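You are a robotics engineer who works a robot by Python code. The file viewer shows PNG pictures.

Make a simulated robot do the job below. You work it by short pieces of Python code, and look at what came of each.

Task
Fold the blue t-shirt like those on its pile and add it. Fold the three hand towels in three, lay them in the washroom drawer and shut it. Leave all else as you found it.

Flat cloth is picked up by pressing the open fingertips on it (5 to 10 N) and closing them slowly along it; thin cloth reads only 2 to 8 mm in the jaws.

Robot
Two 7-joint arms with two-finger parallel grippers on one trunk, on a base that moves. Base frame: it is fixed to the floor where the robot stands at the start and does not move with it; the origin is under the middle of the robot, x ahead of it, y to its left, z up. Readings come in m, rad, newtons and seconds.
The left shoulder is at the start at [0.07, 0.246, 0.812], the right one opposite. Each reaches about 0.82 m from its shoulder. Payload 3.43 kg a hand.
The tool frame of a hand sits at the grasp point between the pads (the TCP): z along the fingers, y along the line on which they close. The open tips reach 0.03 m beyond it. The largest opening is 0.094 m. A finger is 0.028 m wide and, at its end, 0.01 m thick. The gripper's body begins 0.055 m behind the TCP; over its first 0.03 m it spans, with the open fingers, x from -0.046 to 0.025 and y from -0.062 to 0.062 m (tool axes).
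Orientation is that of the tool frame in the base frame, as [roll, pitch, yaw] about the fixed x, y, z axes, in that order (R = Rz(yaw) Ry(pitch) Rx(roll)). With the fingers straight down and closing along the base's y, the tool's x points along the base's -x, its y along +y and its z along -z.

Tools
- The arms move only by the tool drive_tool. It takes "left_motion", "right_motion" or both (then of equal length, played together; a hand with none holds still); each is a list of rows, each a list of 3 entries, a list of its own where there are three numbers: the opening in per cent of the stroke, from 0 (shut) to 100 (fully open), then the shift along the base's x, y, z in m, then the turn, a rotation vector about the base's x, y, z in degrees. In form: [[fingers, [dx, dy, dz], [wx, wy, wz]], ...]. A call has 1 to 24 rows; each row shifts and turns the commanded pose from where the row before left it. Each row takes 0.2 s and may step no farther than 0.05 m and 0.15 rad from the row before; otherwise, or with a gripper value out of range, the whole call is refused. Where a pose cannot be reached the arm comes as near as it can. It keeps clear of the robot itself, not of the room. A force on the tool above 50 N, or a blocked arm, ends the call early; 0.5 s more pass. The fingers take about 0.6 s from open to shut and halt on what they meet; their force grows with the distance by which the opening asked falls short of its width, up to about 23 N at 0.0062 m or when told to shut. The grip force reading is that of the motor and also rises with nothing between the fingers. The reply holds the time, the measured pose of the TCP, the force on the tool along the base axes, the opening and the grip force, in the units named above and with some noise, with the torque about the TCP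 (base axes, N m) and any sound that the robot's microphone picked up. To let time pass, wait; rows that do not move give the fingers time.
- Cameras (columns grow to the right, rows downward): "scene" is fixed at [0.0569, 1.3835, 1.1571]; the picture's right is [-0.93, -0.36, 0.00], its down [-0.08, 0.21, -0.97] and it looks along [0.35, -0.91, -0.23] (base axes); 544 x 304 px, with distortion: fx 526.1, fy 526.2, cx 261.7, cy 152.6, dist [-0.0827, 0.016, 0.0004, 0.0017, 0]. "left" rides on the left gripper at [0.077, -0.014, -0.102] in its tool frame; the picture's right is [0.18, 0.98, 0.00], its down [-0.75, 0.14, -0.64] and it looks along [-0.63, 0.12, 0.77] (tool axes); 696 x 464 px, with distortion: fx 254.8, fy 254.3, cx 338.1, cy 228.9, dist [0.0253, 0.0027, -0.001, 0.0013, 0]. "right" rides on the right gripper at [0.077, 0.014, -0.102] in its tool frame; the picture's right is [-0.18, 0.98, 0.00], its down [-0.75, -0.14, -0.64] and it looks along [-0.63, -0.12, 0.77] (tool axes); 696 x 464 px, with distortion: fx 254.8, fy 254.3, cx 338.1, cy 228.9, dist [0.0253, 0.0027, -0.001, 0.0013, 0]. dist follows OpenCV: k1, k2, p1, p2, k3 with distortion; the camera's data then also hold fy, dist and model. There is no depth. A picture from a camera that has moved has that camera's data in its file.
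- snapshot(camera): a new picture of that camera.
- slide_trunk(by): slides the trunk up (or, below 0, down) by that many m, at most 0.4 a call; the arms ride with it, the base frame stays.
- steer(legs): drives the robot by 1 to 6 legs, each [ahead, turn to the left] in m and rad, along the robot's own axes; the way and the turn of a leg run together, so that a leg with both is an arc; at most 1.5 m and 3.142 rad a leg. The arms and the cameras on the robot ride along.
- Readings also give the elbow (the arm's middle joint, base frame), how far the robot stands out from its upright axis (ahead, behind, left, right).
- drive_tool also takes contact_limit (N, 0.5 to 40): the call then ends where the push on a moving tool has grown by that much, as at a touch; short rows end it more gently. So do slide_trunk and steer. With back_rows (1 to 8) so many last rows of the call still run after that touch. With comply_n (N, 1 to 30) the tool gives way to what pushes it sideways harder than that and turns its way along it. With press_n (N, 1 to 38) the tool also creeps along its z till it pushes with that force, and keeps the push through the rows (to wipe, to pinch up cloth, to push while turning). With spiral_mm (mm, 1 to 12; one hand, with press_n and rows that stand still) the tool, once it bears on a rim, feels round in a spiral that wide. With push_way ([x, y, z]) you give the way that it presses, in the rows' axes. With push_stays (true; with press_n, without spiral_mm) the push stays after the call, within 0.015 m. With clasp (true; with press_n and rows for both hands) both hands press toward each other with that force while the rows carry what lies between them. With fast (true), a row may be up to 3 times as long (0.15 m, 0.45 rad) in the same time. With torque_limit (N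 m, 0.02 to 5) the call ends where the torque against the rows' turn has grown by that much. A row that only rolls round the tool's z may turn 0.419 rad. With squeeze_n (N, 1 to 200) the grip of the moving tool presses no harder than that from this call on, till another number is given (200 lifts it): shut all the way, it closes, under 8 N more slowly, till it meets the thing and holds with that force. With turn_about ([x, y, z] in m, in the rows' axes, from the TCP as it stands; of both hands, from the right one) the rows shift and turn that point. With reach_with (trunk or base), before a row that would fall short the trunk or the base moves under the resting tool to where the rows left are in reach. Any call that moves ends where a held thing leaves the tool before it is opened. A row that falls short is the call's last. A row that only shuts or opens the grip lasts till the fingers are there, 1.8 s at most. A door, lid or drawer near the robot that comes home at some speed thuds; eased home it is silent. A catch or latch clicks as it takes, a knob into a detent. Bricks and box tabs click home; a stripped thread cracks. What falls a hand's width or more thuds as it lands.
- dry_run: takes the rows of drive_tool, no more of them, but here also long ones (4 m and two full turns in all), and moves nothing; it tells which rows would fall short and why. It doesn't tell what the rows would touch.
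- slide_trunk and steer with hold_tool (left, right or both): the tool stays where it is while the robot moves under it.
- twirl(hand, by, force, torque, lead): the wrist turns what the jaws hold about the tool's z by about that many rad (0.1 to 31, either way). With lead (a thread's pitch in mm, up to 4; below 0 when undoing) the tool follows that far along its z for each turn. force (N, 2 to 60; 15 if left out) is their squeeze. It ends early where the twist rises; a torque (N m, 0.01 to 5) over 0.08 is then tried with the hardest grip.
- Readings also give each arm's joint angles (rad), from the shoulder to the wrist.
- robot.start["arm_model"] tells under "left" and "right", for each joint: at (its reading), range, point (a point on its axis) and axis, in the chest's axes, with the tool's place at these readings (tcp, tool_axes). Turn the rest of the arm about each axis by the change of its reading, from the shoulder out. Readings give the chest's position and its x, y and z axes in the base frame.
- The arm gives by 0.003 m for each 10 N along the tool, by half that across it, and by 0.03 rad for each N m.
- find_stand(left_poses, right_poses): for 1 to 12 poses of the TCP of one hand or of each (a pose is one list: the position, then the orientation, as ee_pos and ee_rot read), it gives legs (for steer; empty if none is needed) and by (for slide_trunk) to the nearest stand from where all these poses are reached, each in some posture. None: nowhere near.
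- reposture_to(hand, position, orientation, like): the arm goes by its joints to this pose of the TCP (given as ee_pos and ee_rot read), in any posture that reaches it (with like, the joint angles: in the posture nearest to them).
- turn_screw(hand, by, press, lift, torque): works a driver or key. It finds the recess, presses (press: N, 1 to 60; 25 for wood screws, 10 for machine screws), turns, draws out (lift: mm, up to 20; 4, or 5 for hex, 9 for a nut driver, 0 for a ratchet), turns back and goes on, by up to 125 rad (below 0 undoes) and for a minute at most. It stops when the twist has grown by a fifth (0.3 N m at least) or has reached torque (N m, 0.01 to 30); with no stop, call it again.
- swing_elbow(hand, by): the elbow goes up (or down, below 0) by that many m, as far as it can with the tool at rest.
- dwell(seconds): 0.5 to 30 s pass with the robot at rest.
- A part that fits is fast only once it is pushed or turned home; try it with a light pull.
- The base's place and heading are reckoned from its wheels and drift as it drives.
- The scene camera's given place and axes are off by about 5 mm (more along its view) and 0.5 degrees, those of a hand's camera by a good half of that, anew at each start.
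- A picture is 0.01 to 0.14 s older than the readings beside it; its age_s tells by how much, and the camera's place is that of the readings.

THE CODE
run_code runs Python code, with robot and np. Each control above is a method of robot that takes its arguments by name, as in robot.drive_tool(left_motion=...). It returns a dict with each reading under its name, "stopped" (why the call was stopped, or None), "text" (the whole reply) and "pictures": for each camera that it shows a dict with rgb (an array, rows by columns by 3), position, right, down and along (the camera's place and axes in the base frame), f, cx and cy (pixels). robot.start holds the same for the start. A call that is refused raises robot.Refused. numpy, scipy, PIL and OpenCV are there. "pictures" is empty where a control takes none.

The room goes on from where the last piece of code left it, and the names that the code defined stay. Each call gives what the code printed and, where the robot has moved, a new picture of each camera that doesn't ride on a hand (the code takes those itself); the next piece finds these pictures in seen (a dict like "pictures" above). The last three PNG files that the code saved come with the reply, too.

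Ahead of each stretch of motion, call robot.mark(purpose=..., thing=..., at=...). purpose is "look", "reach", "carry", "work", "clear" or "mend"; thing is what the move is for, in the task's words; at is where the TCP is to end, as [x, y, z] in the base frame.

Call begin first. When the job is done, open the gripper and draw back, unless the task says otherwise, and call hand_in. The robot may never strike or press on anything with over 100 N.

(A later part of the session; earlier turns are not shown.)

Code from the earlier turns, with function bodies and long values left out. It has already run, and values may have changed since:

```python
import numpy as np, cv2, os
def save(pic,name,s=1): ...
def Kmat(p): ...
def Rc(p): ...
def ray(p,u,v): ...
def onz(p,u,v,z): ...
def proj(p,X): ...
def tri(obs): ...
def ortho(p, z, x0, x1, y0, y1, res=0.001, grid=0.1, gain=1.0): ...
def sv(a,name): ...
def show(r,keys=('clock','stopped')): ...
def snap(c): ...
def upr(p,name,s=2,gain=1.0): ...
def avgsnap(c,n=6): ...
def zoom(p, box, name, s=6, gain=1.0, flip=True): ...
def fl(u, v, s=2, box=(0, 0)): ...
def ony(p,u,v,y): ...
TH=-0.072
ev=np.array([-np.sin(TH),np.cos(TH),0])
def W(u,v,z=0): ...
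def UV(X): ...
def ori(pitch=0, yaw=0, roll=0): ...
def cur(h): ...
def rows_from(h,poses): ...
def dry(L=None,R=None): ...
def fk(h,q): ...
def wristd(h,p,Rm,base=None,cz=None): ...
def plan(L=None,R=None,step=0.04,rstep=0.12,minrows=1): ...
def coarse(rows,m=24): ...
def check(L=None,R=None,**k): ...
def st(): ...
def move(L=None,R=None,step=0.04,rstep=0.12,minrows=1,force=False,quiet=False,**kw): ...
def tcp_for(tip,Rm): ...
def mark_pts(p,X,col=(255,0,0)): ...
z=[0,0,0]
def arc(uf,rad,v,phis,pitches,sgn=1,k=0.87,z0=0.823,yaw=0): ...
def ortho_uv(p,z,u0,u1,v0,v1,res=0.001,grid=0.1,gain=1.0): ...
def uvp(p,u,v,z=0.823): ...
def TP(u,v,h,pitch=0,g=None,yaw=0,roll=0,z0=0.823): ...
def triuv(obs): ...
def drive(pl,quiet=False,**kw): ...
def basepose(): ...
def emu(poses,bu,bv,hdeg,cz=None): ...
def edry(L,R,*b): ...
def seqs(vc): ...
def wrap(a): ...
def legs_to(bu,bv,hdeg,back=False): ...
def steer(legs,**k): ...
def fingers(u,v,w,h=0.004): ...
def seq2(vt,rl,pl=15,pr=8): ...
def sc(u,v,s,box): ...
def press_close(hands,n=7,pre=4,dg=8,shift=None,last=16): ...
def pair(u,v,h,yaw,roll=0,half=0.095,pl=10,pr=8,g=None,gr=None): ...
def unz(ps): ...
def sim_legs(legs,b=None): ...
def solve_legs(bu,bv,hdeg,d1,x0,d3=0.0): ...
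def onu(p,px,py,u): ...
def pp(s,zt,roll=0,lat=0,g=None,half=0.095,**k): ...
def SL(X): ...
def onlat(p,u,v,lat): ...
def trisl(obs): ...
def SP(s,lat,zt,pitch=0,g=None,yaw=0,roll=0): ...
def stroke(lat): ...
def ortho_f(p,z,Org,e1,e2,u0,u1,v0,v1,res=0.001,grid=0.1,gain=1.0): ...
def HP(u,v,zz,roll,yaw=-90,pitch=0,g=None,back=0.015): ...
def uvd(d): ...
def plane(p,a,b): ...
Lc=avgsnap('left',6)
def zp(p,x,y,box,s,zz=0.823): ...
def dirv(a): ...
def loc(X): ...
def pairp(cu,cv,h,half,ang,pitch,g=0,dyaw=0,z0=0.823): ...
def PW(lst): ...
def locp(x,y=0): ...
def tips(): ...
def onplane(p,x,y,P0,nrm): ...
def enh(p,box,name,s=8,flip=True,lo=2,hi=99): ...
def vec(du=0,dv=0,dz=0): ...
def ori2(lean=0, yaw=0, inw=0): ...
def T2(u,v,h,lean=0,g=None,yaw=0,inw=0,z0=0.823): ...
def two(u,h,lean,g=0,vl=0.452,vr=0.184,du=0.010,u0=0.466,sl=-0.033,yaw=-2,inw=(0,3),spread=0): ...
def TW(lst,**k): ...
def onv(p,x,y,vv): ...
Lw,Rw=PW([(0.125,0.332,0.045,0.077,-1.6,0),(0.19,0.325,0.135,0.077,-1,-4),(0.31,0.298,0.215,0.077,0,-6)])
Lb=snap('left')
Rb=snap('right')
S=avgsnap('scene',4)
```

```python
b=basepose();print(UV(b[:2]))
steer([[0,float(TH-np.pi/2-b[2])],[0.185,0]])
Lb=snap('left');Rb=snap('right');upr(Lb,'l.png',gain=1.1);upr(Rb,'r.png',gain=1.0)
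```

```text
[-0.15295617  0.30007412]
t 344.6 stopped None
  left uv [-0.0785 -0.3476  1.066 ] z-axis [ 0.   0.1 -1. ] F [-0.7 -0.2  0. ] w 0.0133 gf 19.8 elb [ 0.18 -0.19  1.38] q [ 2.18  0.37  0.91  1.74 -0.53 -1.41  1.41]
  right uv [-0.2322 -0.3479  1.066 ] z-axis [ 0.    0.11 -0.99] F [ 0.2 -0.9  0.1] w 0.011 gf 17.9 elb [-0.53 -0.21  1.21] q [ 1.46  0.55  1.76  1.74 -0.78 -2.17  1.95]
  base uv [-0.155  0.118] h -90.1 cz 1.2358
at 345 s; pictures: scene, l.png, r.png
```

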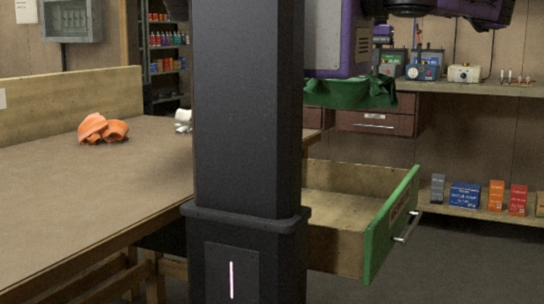

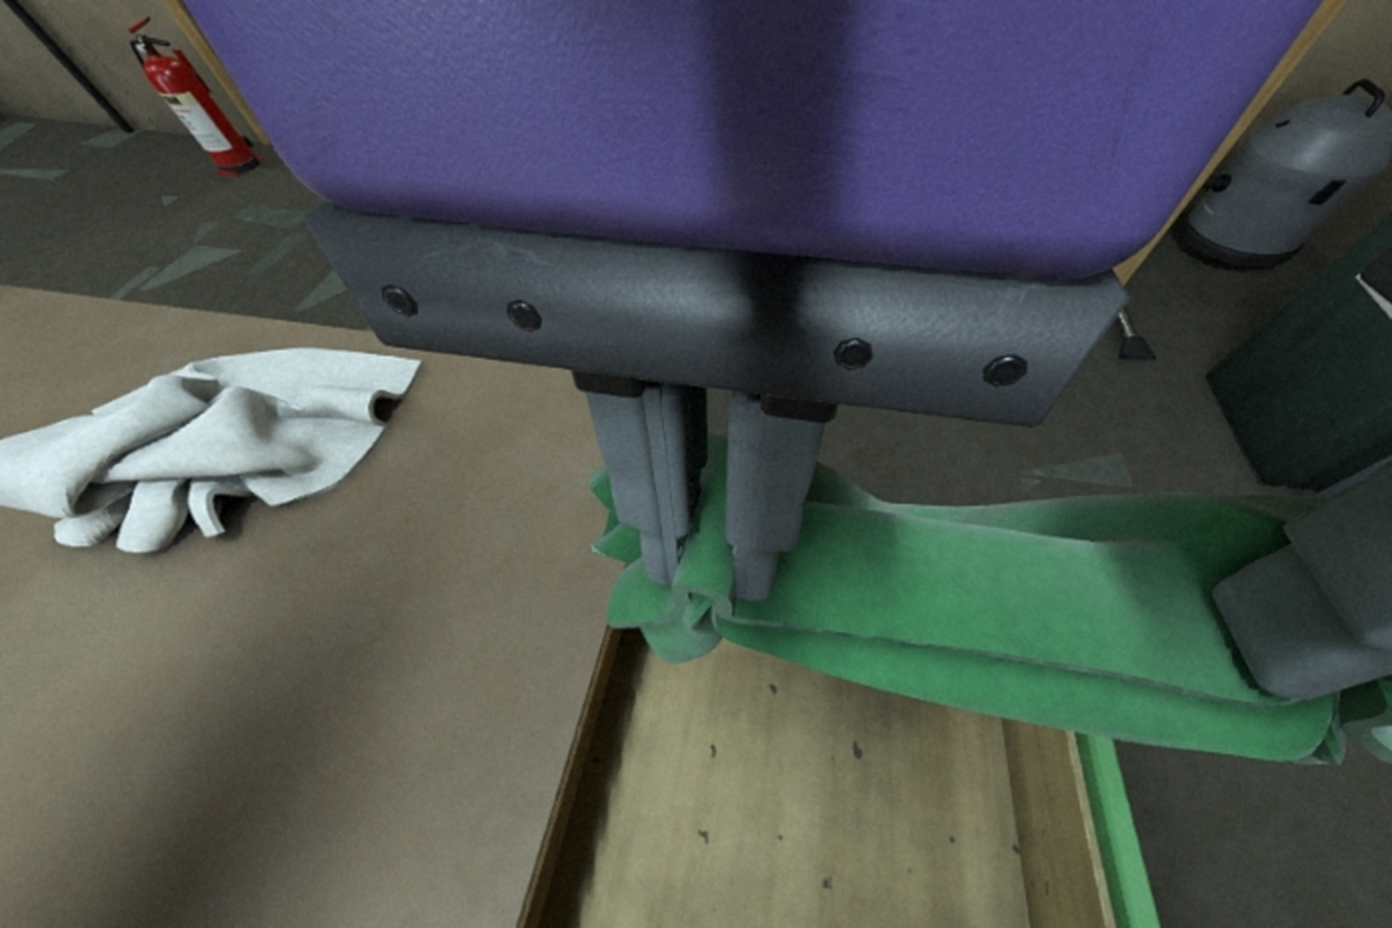

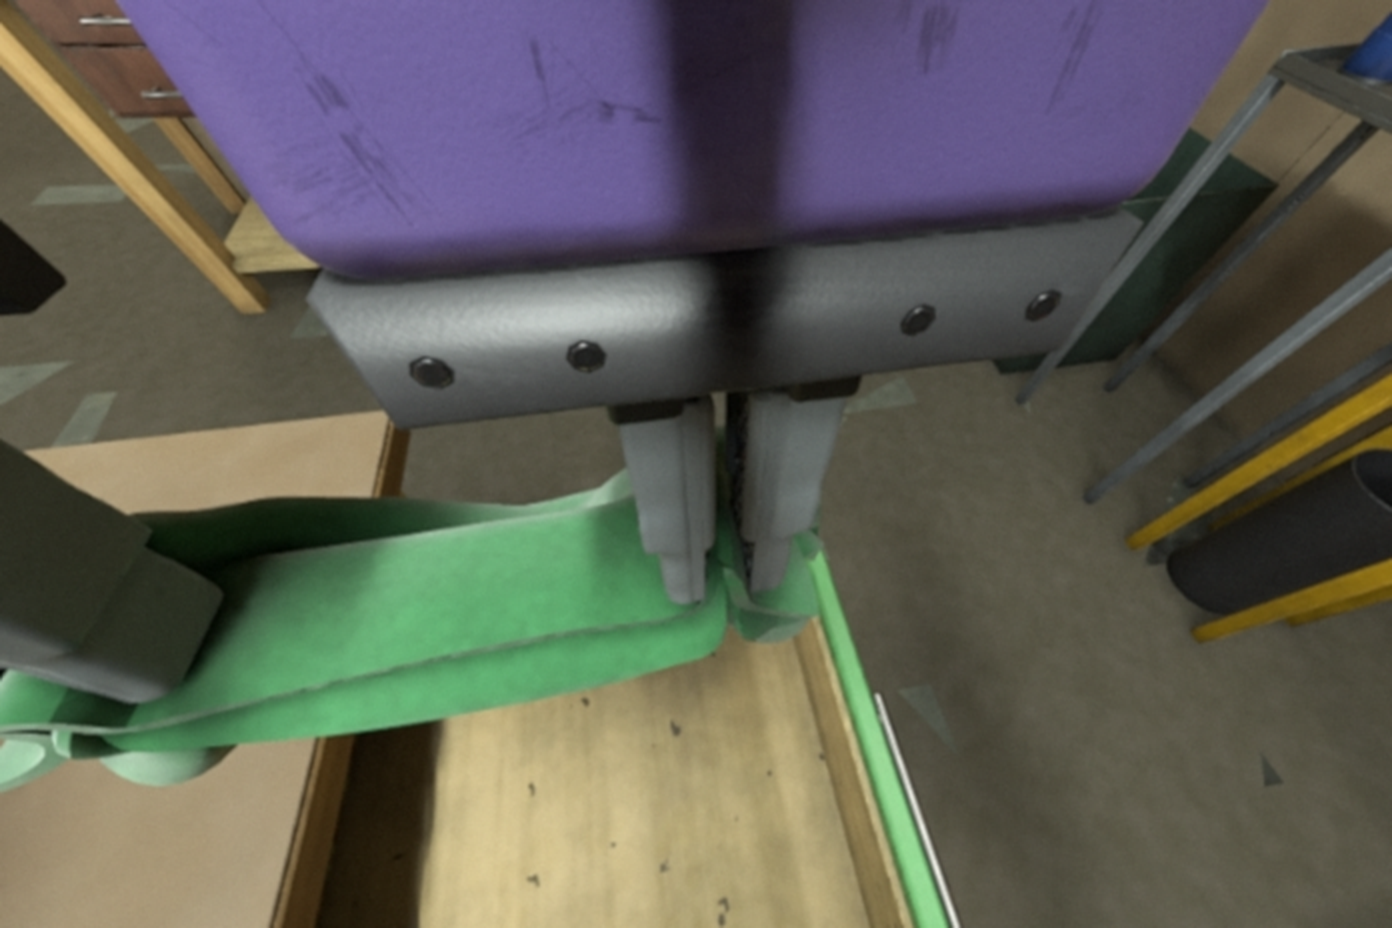

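```python
print('table edge',uvp(Lb,608,628,0.819),uvp(Lb,518,925,0.819),uvp(Rb,272,925,0.819),uvp(Rb,387,412,0.819))
print('front inner top',uvp(Lb,1066,735,0.75),uvp(Lb,1104,925,0.75),uvp(Rb,900,925,0.75),triuv([(Lb,*fl(1015,848)),(Rb,*fl(822,756))]))
print('knots',triuv([(Lb,*fl(857,748)),(Rb,*fl(676,728))]),triuv([(Lb,*fl(703,836)),(Rb,*fl(533,880))]),triuv([(Lb,*fl(773,689)),(Rb,*fl(586,702))]))
print('earlier',uvp(Lc,783,603,0.645),uvp(Lc,690,703,0.645),uvp(Lc,794,553,0.645),uvp(Lc,844,520,0.645),'W2',uvp(Lb,420,360,0.8225))
S=avgsnap('scene',4);zoom(S,(290,50,420,130),'s.png',s=10,gain=1.8,flip=False)
```

```text
table edge [ 0.005 -0.375] [ 0.004 -0.22 ] [ 0.002 -0.28 ] [ 0.006 -0.624]
front inner top [-0.329 -0.379] [-0.329 -0.276] [-0.329 -0.206] (array([-0.3327, -0.3074,  0.6377]), [0.0022, 0.0022])
knots (array([-0.2043, -0.3548,  0.6368]), [0.0029, 0.0029]) (array([-0.0777, -0.2673,  0.6417]), [0.0012, 0.0012]) (array([-0.1226, -0.3917,  0.637 ]), [0.0019, 0.0019])
earlier [-0.077 -0.272] [-0.014 -0.144] [-0.075 -0.334] [-0.122 -0.395] W2 [ 0.264 -0.596]
at 346 s; pictures: s.png
```

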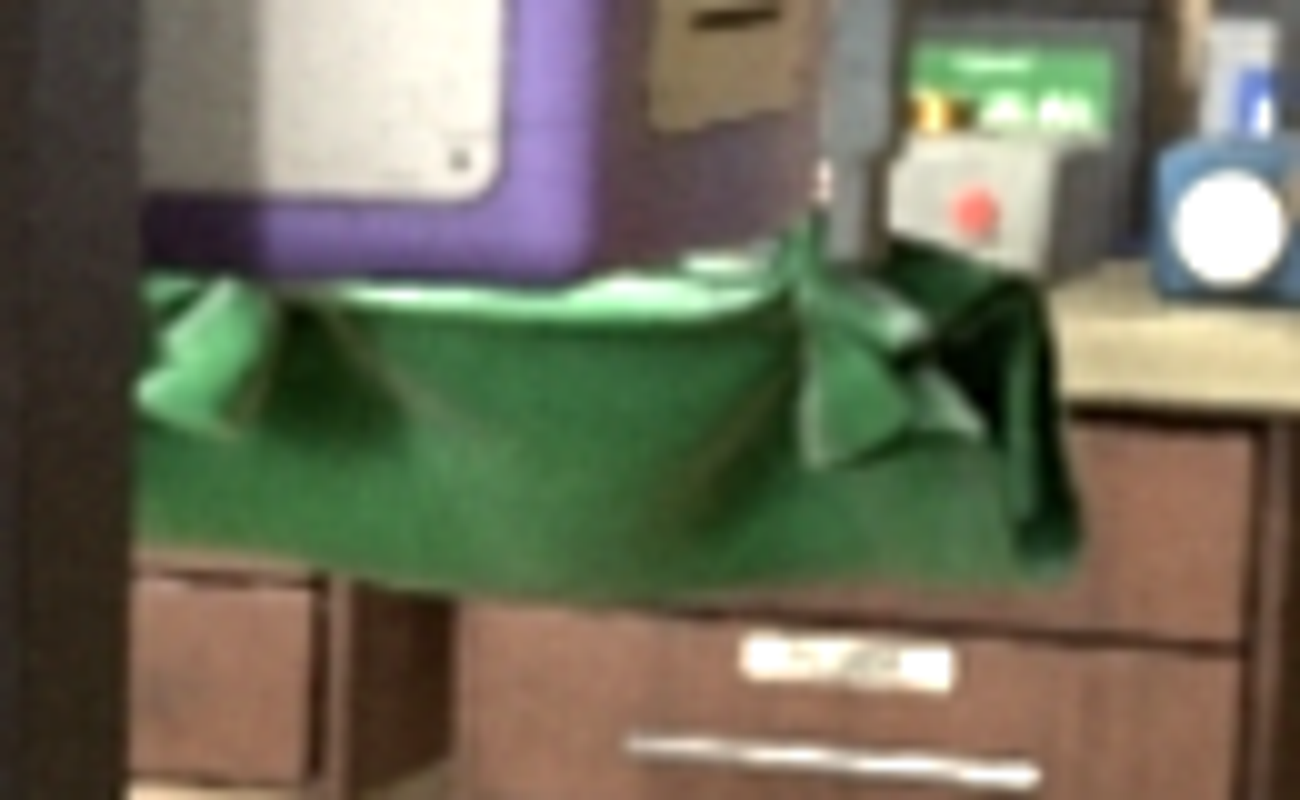

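```python
ZD=0.6505
def DP(cu,v,hl,hr=None,g=0,pitch=0,sp=0.154):
    hr=hl if hr is None else hr
    hf=np.sqrt(max(sp**2-(hl-hr)**2,1e-4))/2
    return TP(cu+hf,v,hl,pitch,g,yaw=-90,z0=ZD),TP(cu-hf,v,hr,pitch,g,yaw=-90,z0=ZD)
def DW(lst):
    P=[DP(*a) for a in lst];return [p[0] for p in P],[p[1] for p in P]
Lw,Rw=DW([(-0.163,-0.385,0.22),(-0.167,-0.402,0.105),(-0.171,-0.375,0.07,0.065),(-0.172,-0.352,0.058,0.045)])
print(check(Lw,Rw))
move(Lw,Rw,step=[0.04,0.03,0.018,0.014])
Lb=snap('left');Rb=snap('right');upr(Lb,'l.png',gain=1.2);upr(Rb,'r.png',gain=1.0)
S=avgsnap('scene',4);zoom(S,(290,120,420,240),'s.png',s=9,gain=1.5,flip=False)
```

```text
every row is in reach
t 349.0 stopped None
  left uv [-0.0953 -0.353   0.7385] z-axis [ 0. -0. -1.] F [-1.1 -0.7 -0.9] w 0.0133 gf 19.9 elb [ 0.09 -0.24  1.18] q [ 1.47  0.05  0.66  1.26 -1.14 -0.79  1.36]
  right uv [-0.2489 -0.3534  0.7251] z-axis [-0.  0. -1.] F [ 0.9 -1.   0.1] w 0.011 gf 17.8 elb [-0.49 -0.16  1.05] q [ 0.83  0.4   1.67  1.28 -1.78 -1.43  1.38]
  base uv [-0.155  0.118] h -90.1 cz 1.2361
at 349 s; pictures: scene, l.png, r.png, s.png
```

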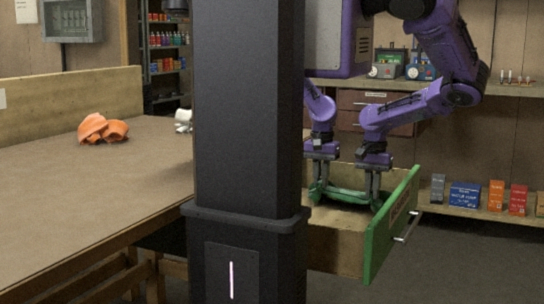

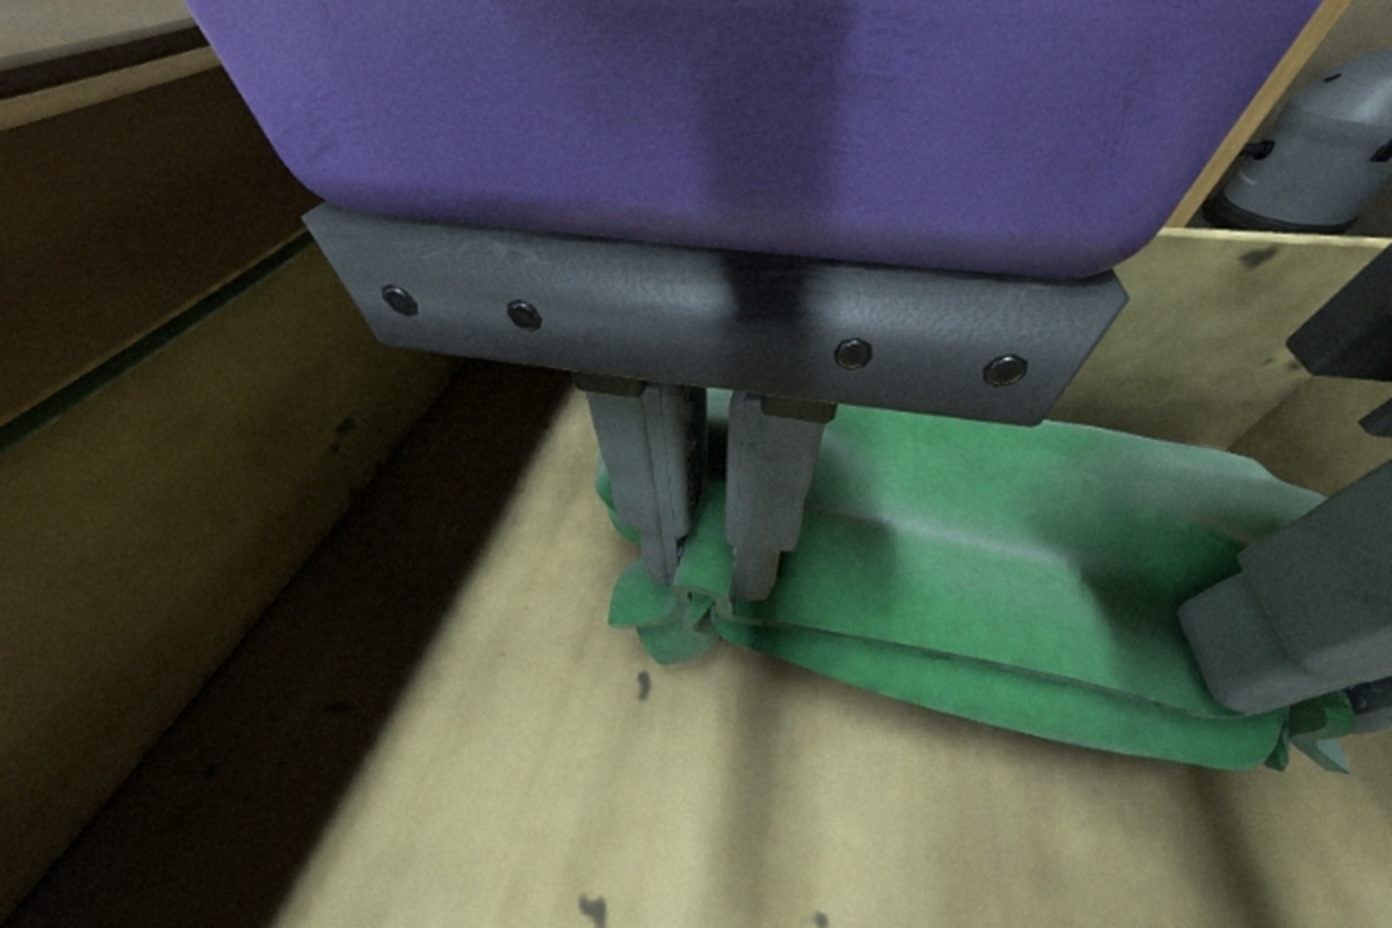

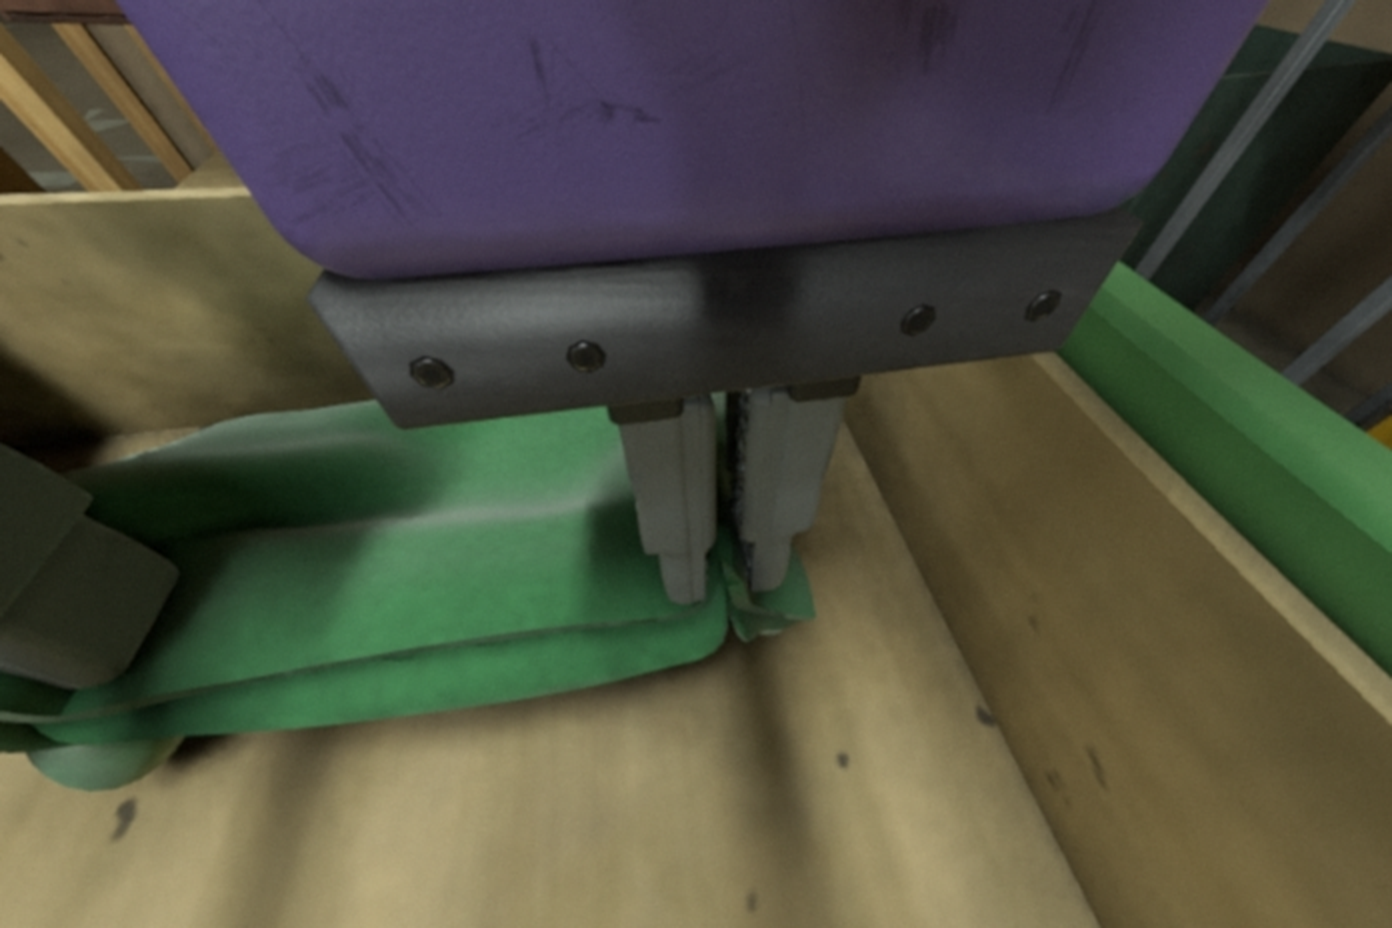

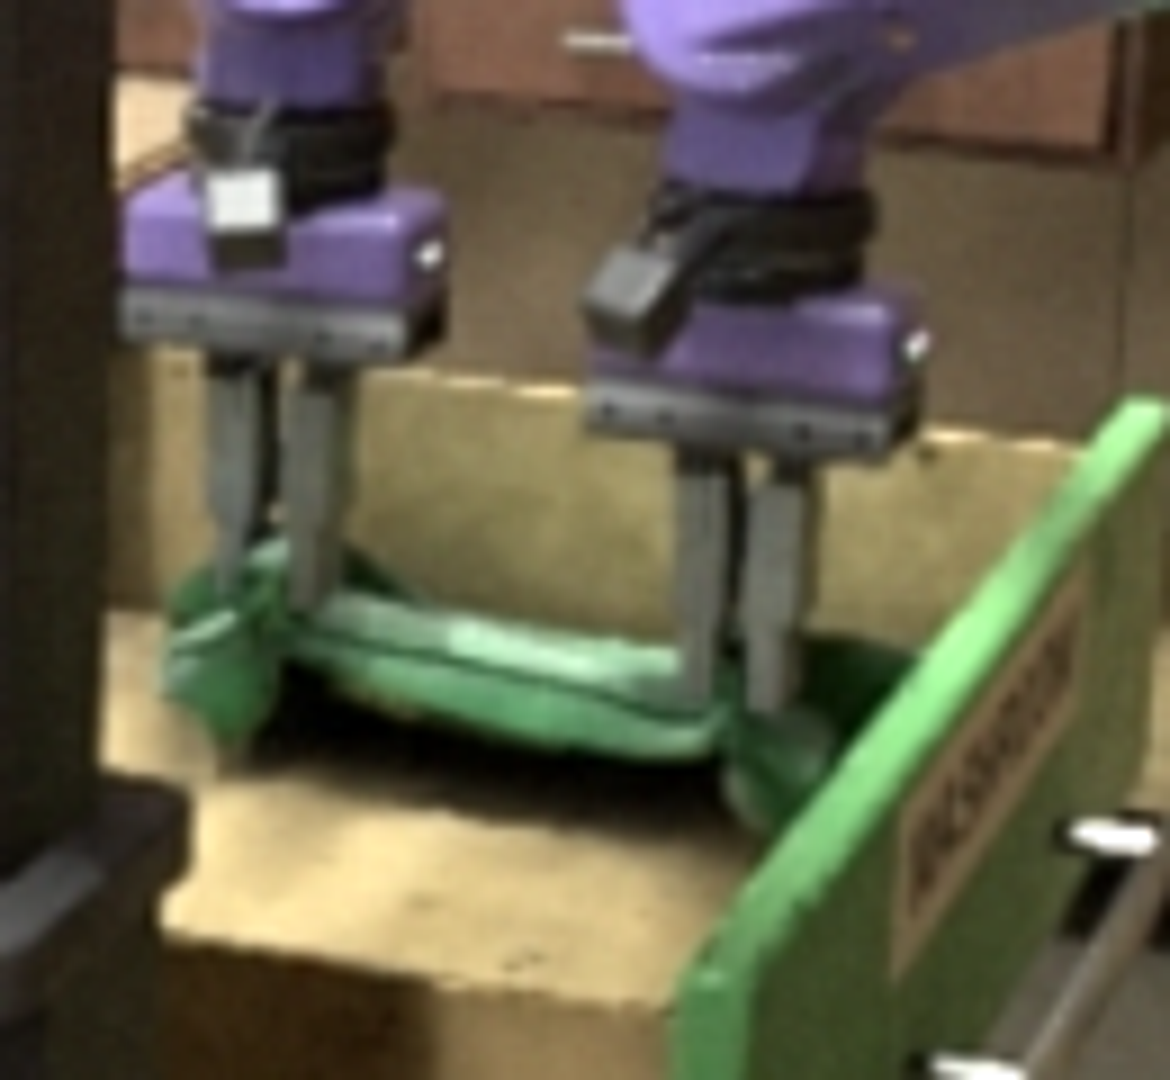

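```python
Lw,Rw=DW([(-0.172,-0.348,0.048,0.030),(-0.150,-0.346,0.040,0.010),(-0.150,-0.345,0.029,0.008),(-0.172,-0.344,0.007,0.007)])
move(Lw,Rw,step=0.012)
Lb=snap('left');Rb=snap('right');upr(Lb,'l.png',gain=1.2);upr(Rb,'r.png',gain=1.0)
```

```text
t 351.0 stopped None
  left uv [-0.0935 -0.3442  0.6915] z-axis [ 0.01 -0.   -1.  ] F [ 3.1 -0.4 11.7] w 0.0133 gf 20.3 elb [ 0.07 -0.23  1.15] q [ 1.34 -0.    0.63  1.11 -1.13 -0.75  1.29]
  right uv [-0.2457 -0.3432  0.6915] z-axis [ 0.01 -0.01 -1.  ] F [ 3.1 -1.   8.5] w 0.011 gf 17.4 elb [-0.47 -0.15  1.04] q [ 0.79  0.36  1.64  1.2  -1.84 -1.32  1.33]
  base uv [-0.155  0.118] h -90.0 cz 1.2357
at 351 s; pictures: scene, l.png, r.png
```

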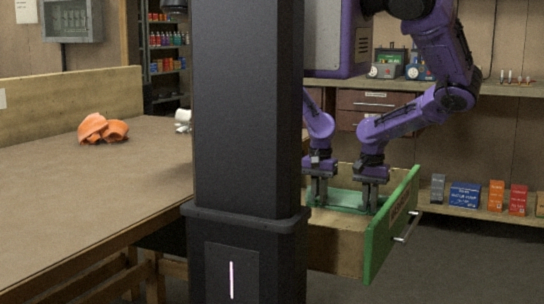

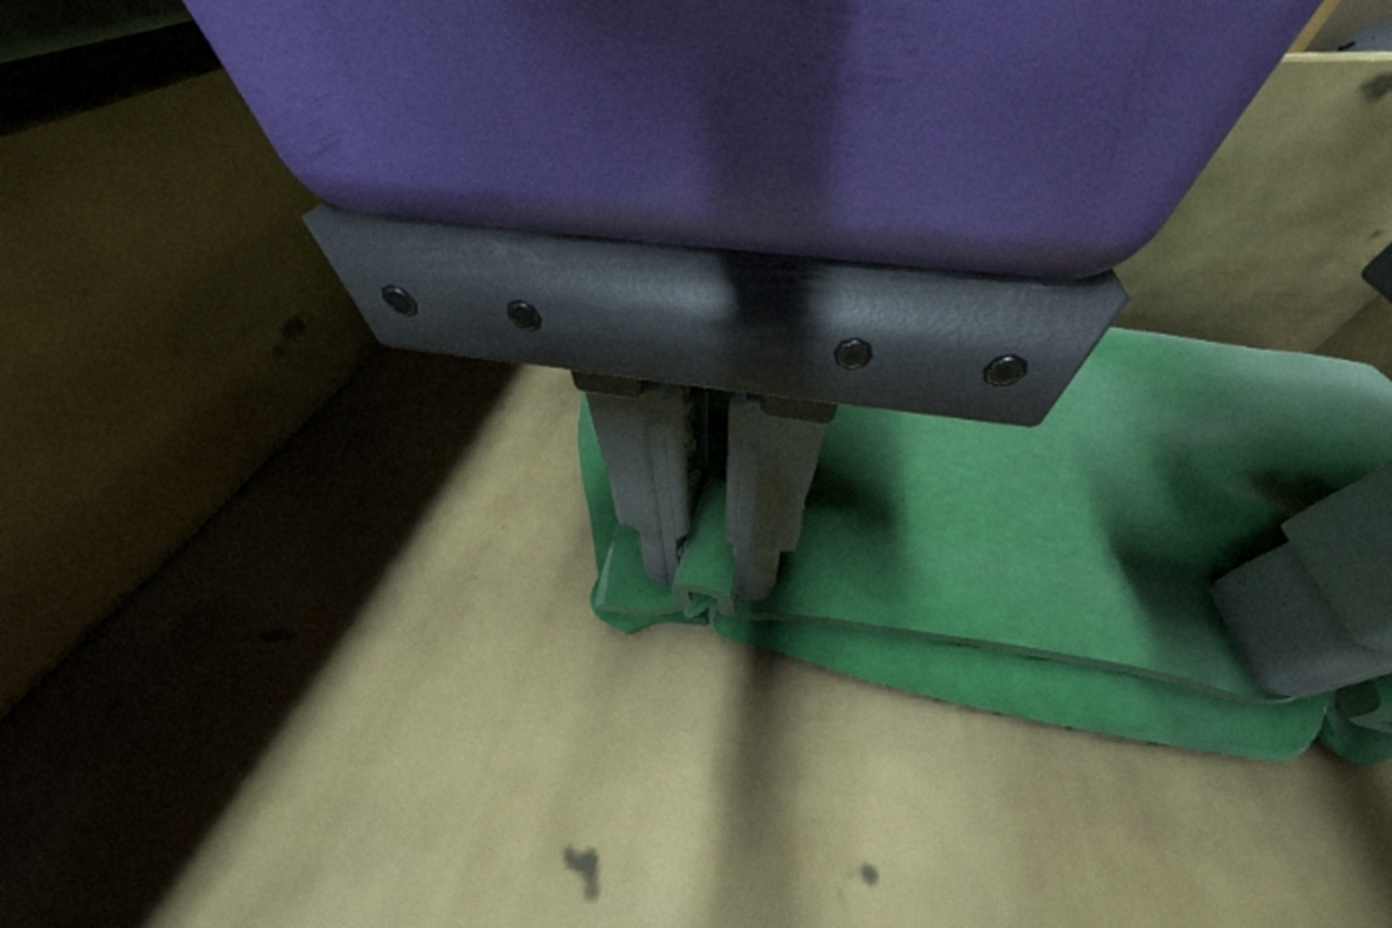

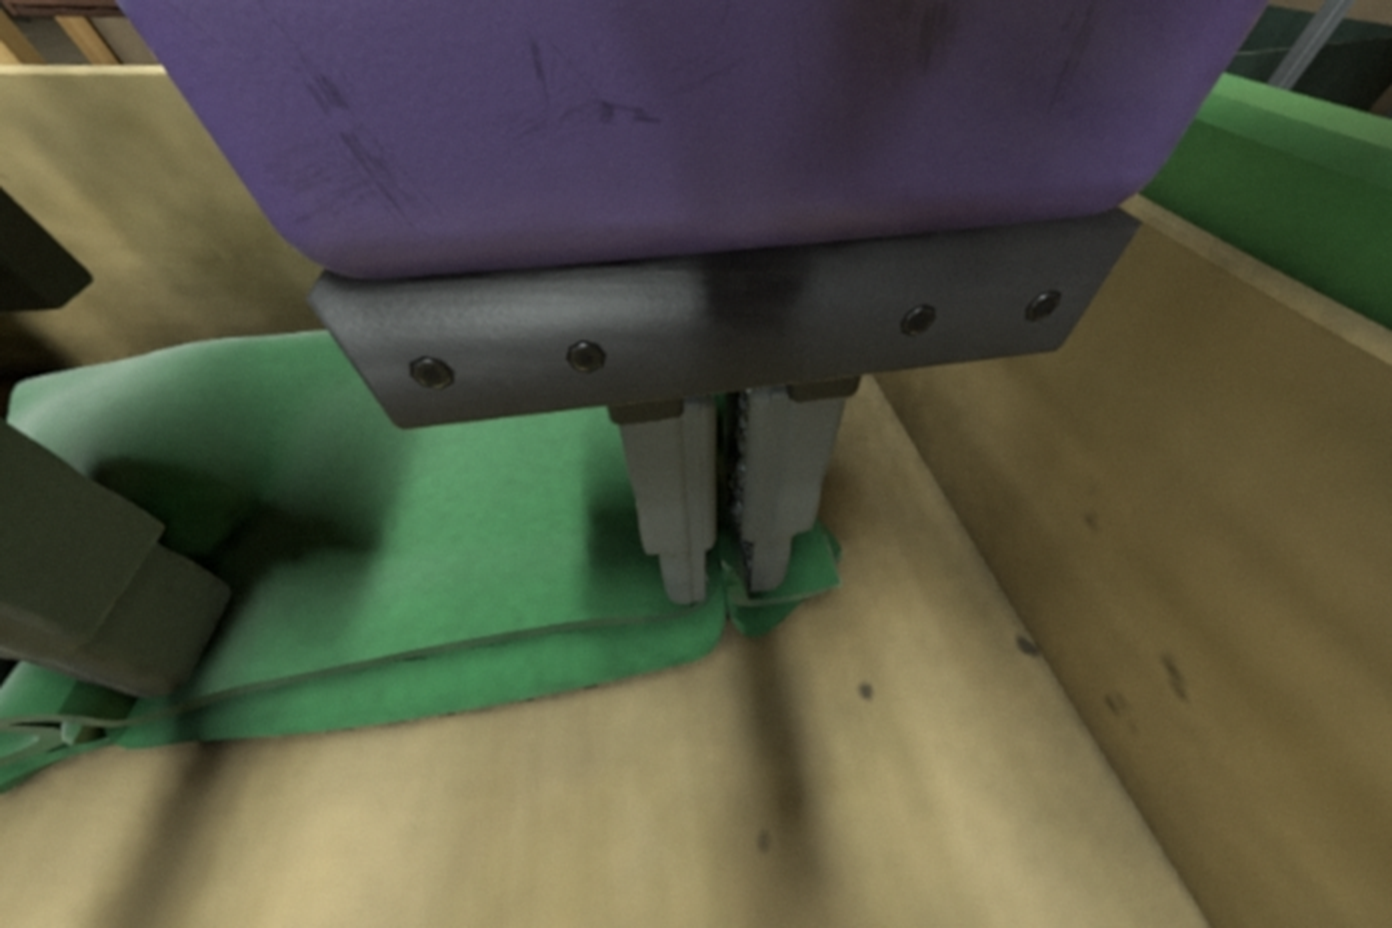

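```python
robot.mark(purpose='clear',thing='green hand towel',at=[float(x) for x in W(-0.08,-0.33,0.92)])
gs=[16,24,32,40,48,55,62]
wL=np.array([0,2,4,4,4,4,4])*0.001;wR=np.array([0,1,2.4,2.4,2.4,2.2,2])*0.001
pl={'left':[[g,vec(w,0,0.002 if i==0 else 0),z] for i,(g,w) in enumerate(zip(gs,wL))],'right':[[g,vec(-w,0,0.001 if i==0 else 0),z] for i,(g,w) in enumerate(zip(gs,wR))]}
r=drive(pl,press_n=4,push_way=[0,0,-1])
Lb=snap('left');Rb=snap('right');upr(Lb,'l.png',gain=1.3);upr(Rb,'r.png',gain=1.1)
```

```text
t 352.9 stopped None
  left uv [-0.0741 -0.3438  0.6915] z-axis [-0.01  0.   -1.  ] F [-2.7 -0.2  2.3] w 0.0574 gf 0.1 elb [ 0.09 -0.23  1.15] q [ 1.37  0.04  0.61  1.17 -1.15 -0.7   1.27]
  right uv [-0.2601 -0.3432  0.6917] z-axis [ 0. -0. -1.] F [ 2.6 -1.   3.5] w 0.0578 gf 0.1 elb [-0.48 -0.15  1.04] q [ 0.8   0.4   1.63  1.23 -1.83 -1.32  1.32]
  base uv [-0.155  0.118] h -90.1 cz 1.2355
at 353 s; pictures: scene, l.png, r.png
```

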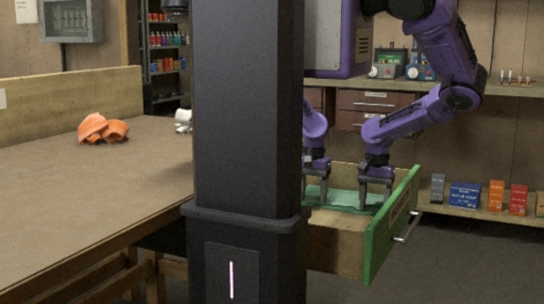

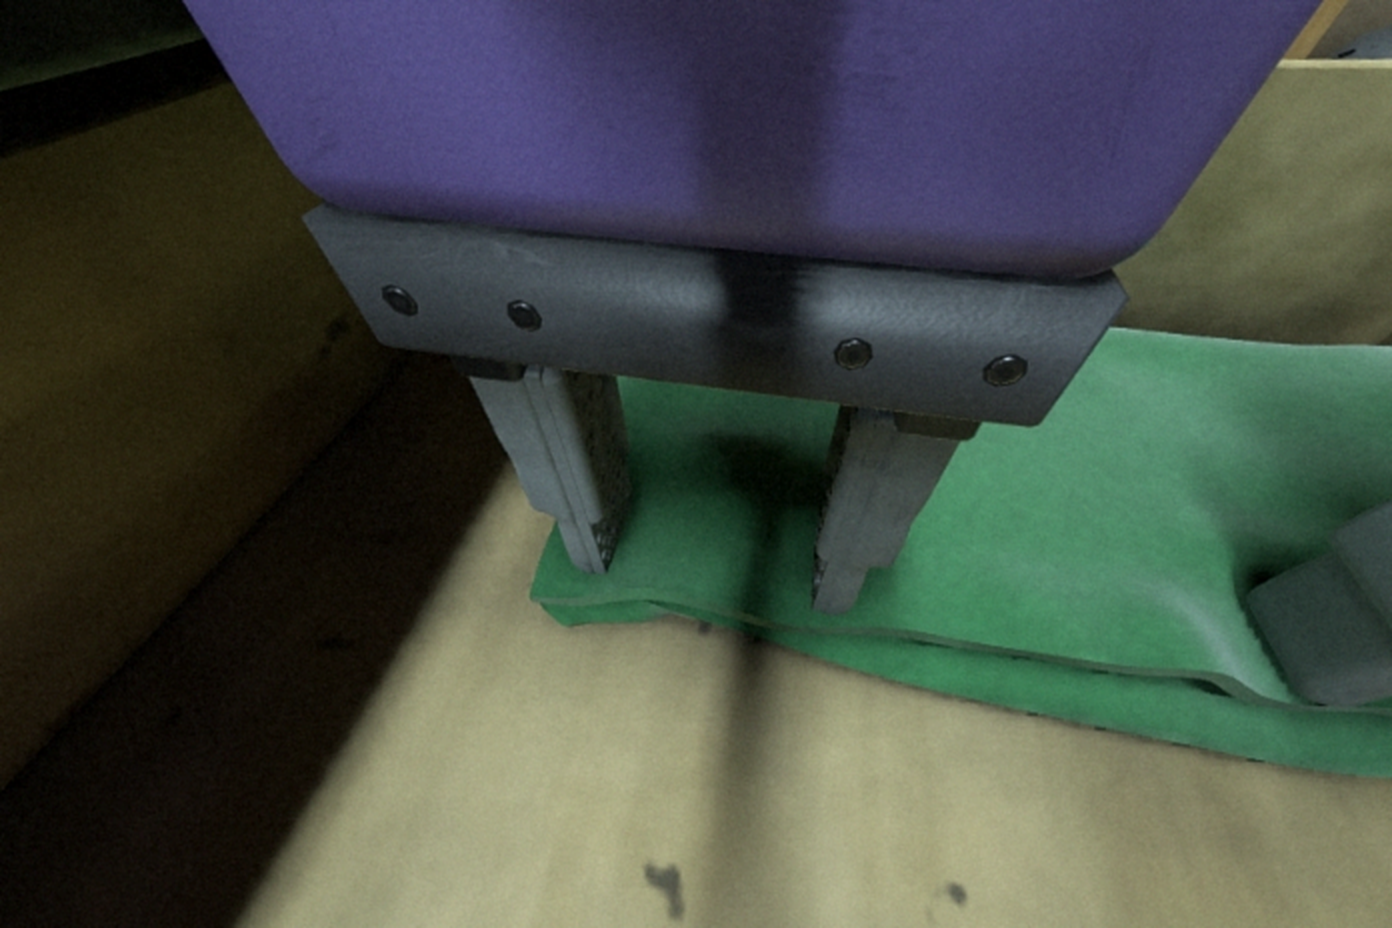

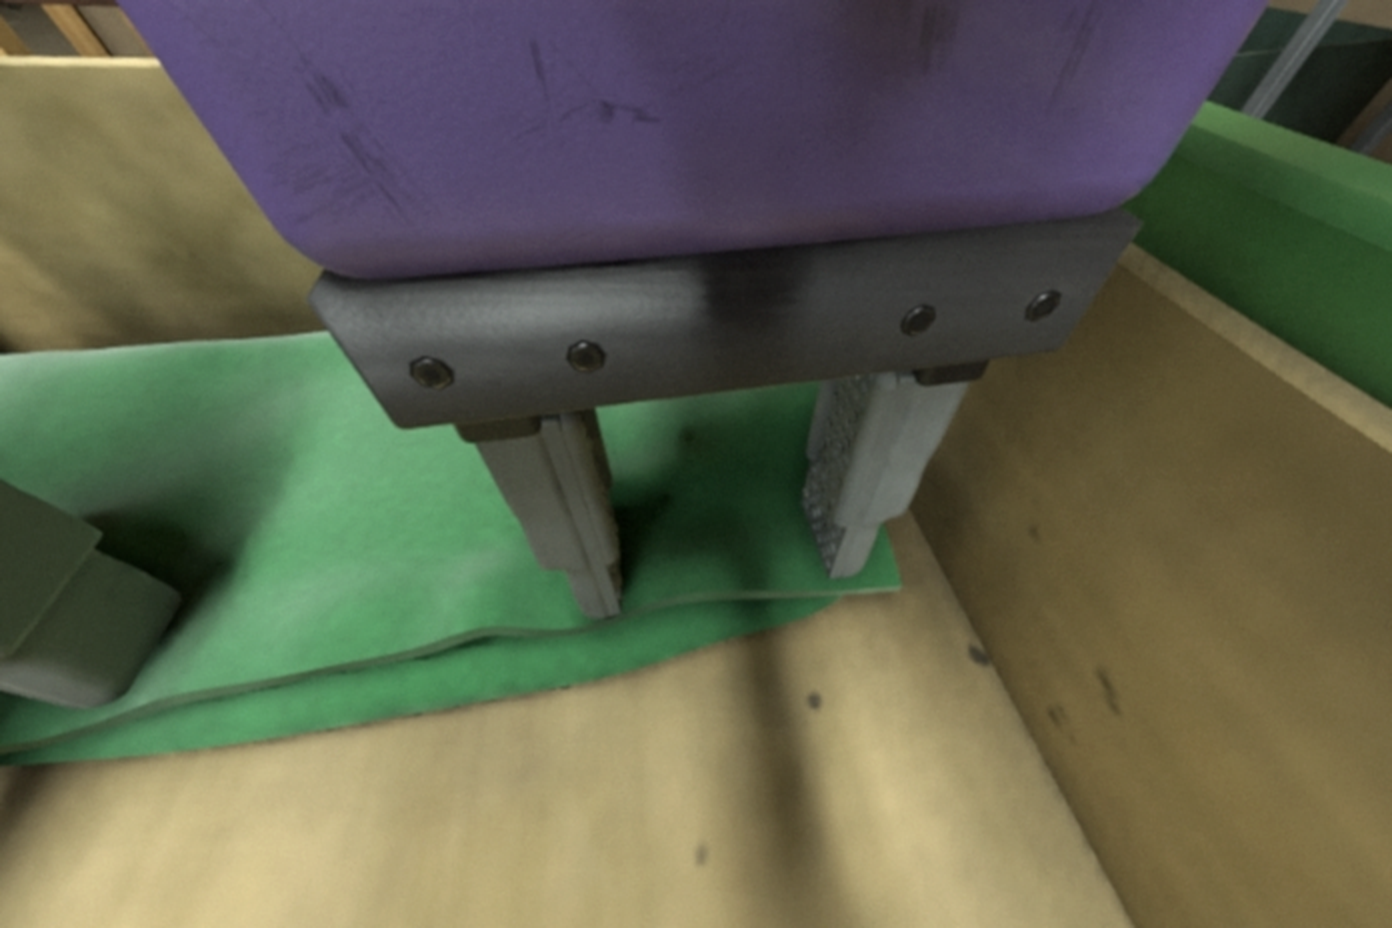

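```python
Lw=[TP(-0.076,-0.344,0.04,0,62,yaw=-90,z0=ZD),TP(-0.08,-0.31,0.25,0,62,yaw=-90,z0=ZD)]
Rw=[TP(-0.259,-0.344,0.04,0,62,yaw=-90,z0=ZD),TP(-0.255,-0.28,0.25,0,62,yaw=-90,z0=ZD)]
move(Lw,Rw,step=[0.02,0.04])
Lb=avgsnap('left',3);Rb=avgsnap('right',3);upr(Lb,'l.png',gain=1.2);upr(Rb,'r.png',gain=1.0)
S=avgsnap('scene',8);zoom(S,(295,160,395,235),'s.png',s=12,gain=1.3,flip=False)
```

```text
t 355.1 stopped None
  left uv [-0.0784 -0.3093  0.9299] z-axis [ 0.  0. -1.] F [-0.2 -0.5 -0.4] w 0.0578 gf 0.0 elb [ 0.14 -0.21  1.35] q [ 2.07  0.24  0.7   1.9  -0.96 -0.9   1.51]
  right uv [-0.2561 -0.2799  0.9291] z-axis [-0.   -0.01 -1.  ] F [-0.3 -0.6  0.3] w 0.0581 gf 0.0 elb [-0.57 -0.16  1.13] q [ 1.11  0.73  1.69  2.06 -1.36 -1.89  1.92]
  base uv [-0.155  0.119] h -90.1 cz 1.2352
at 355 s; pictures: scene, l.png, r.png, s.png
```

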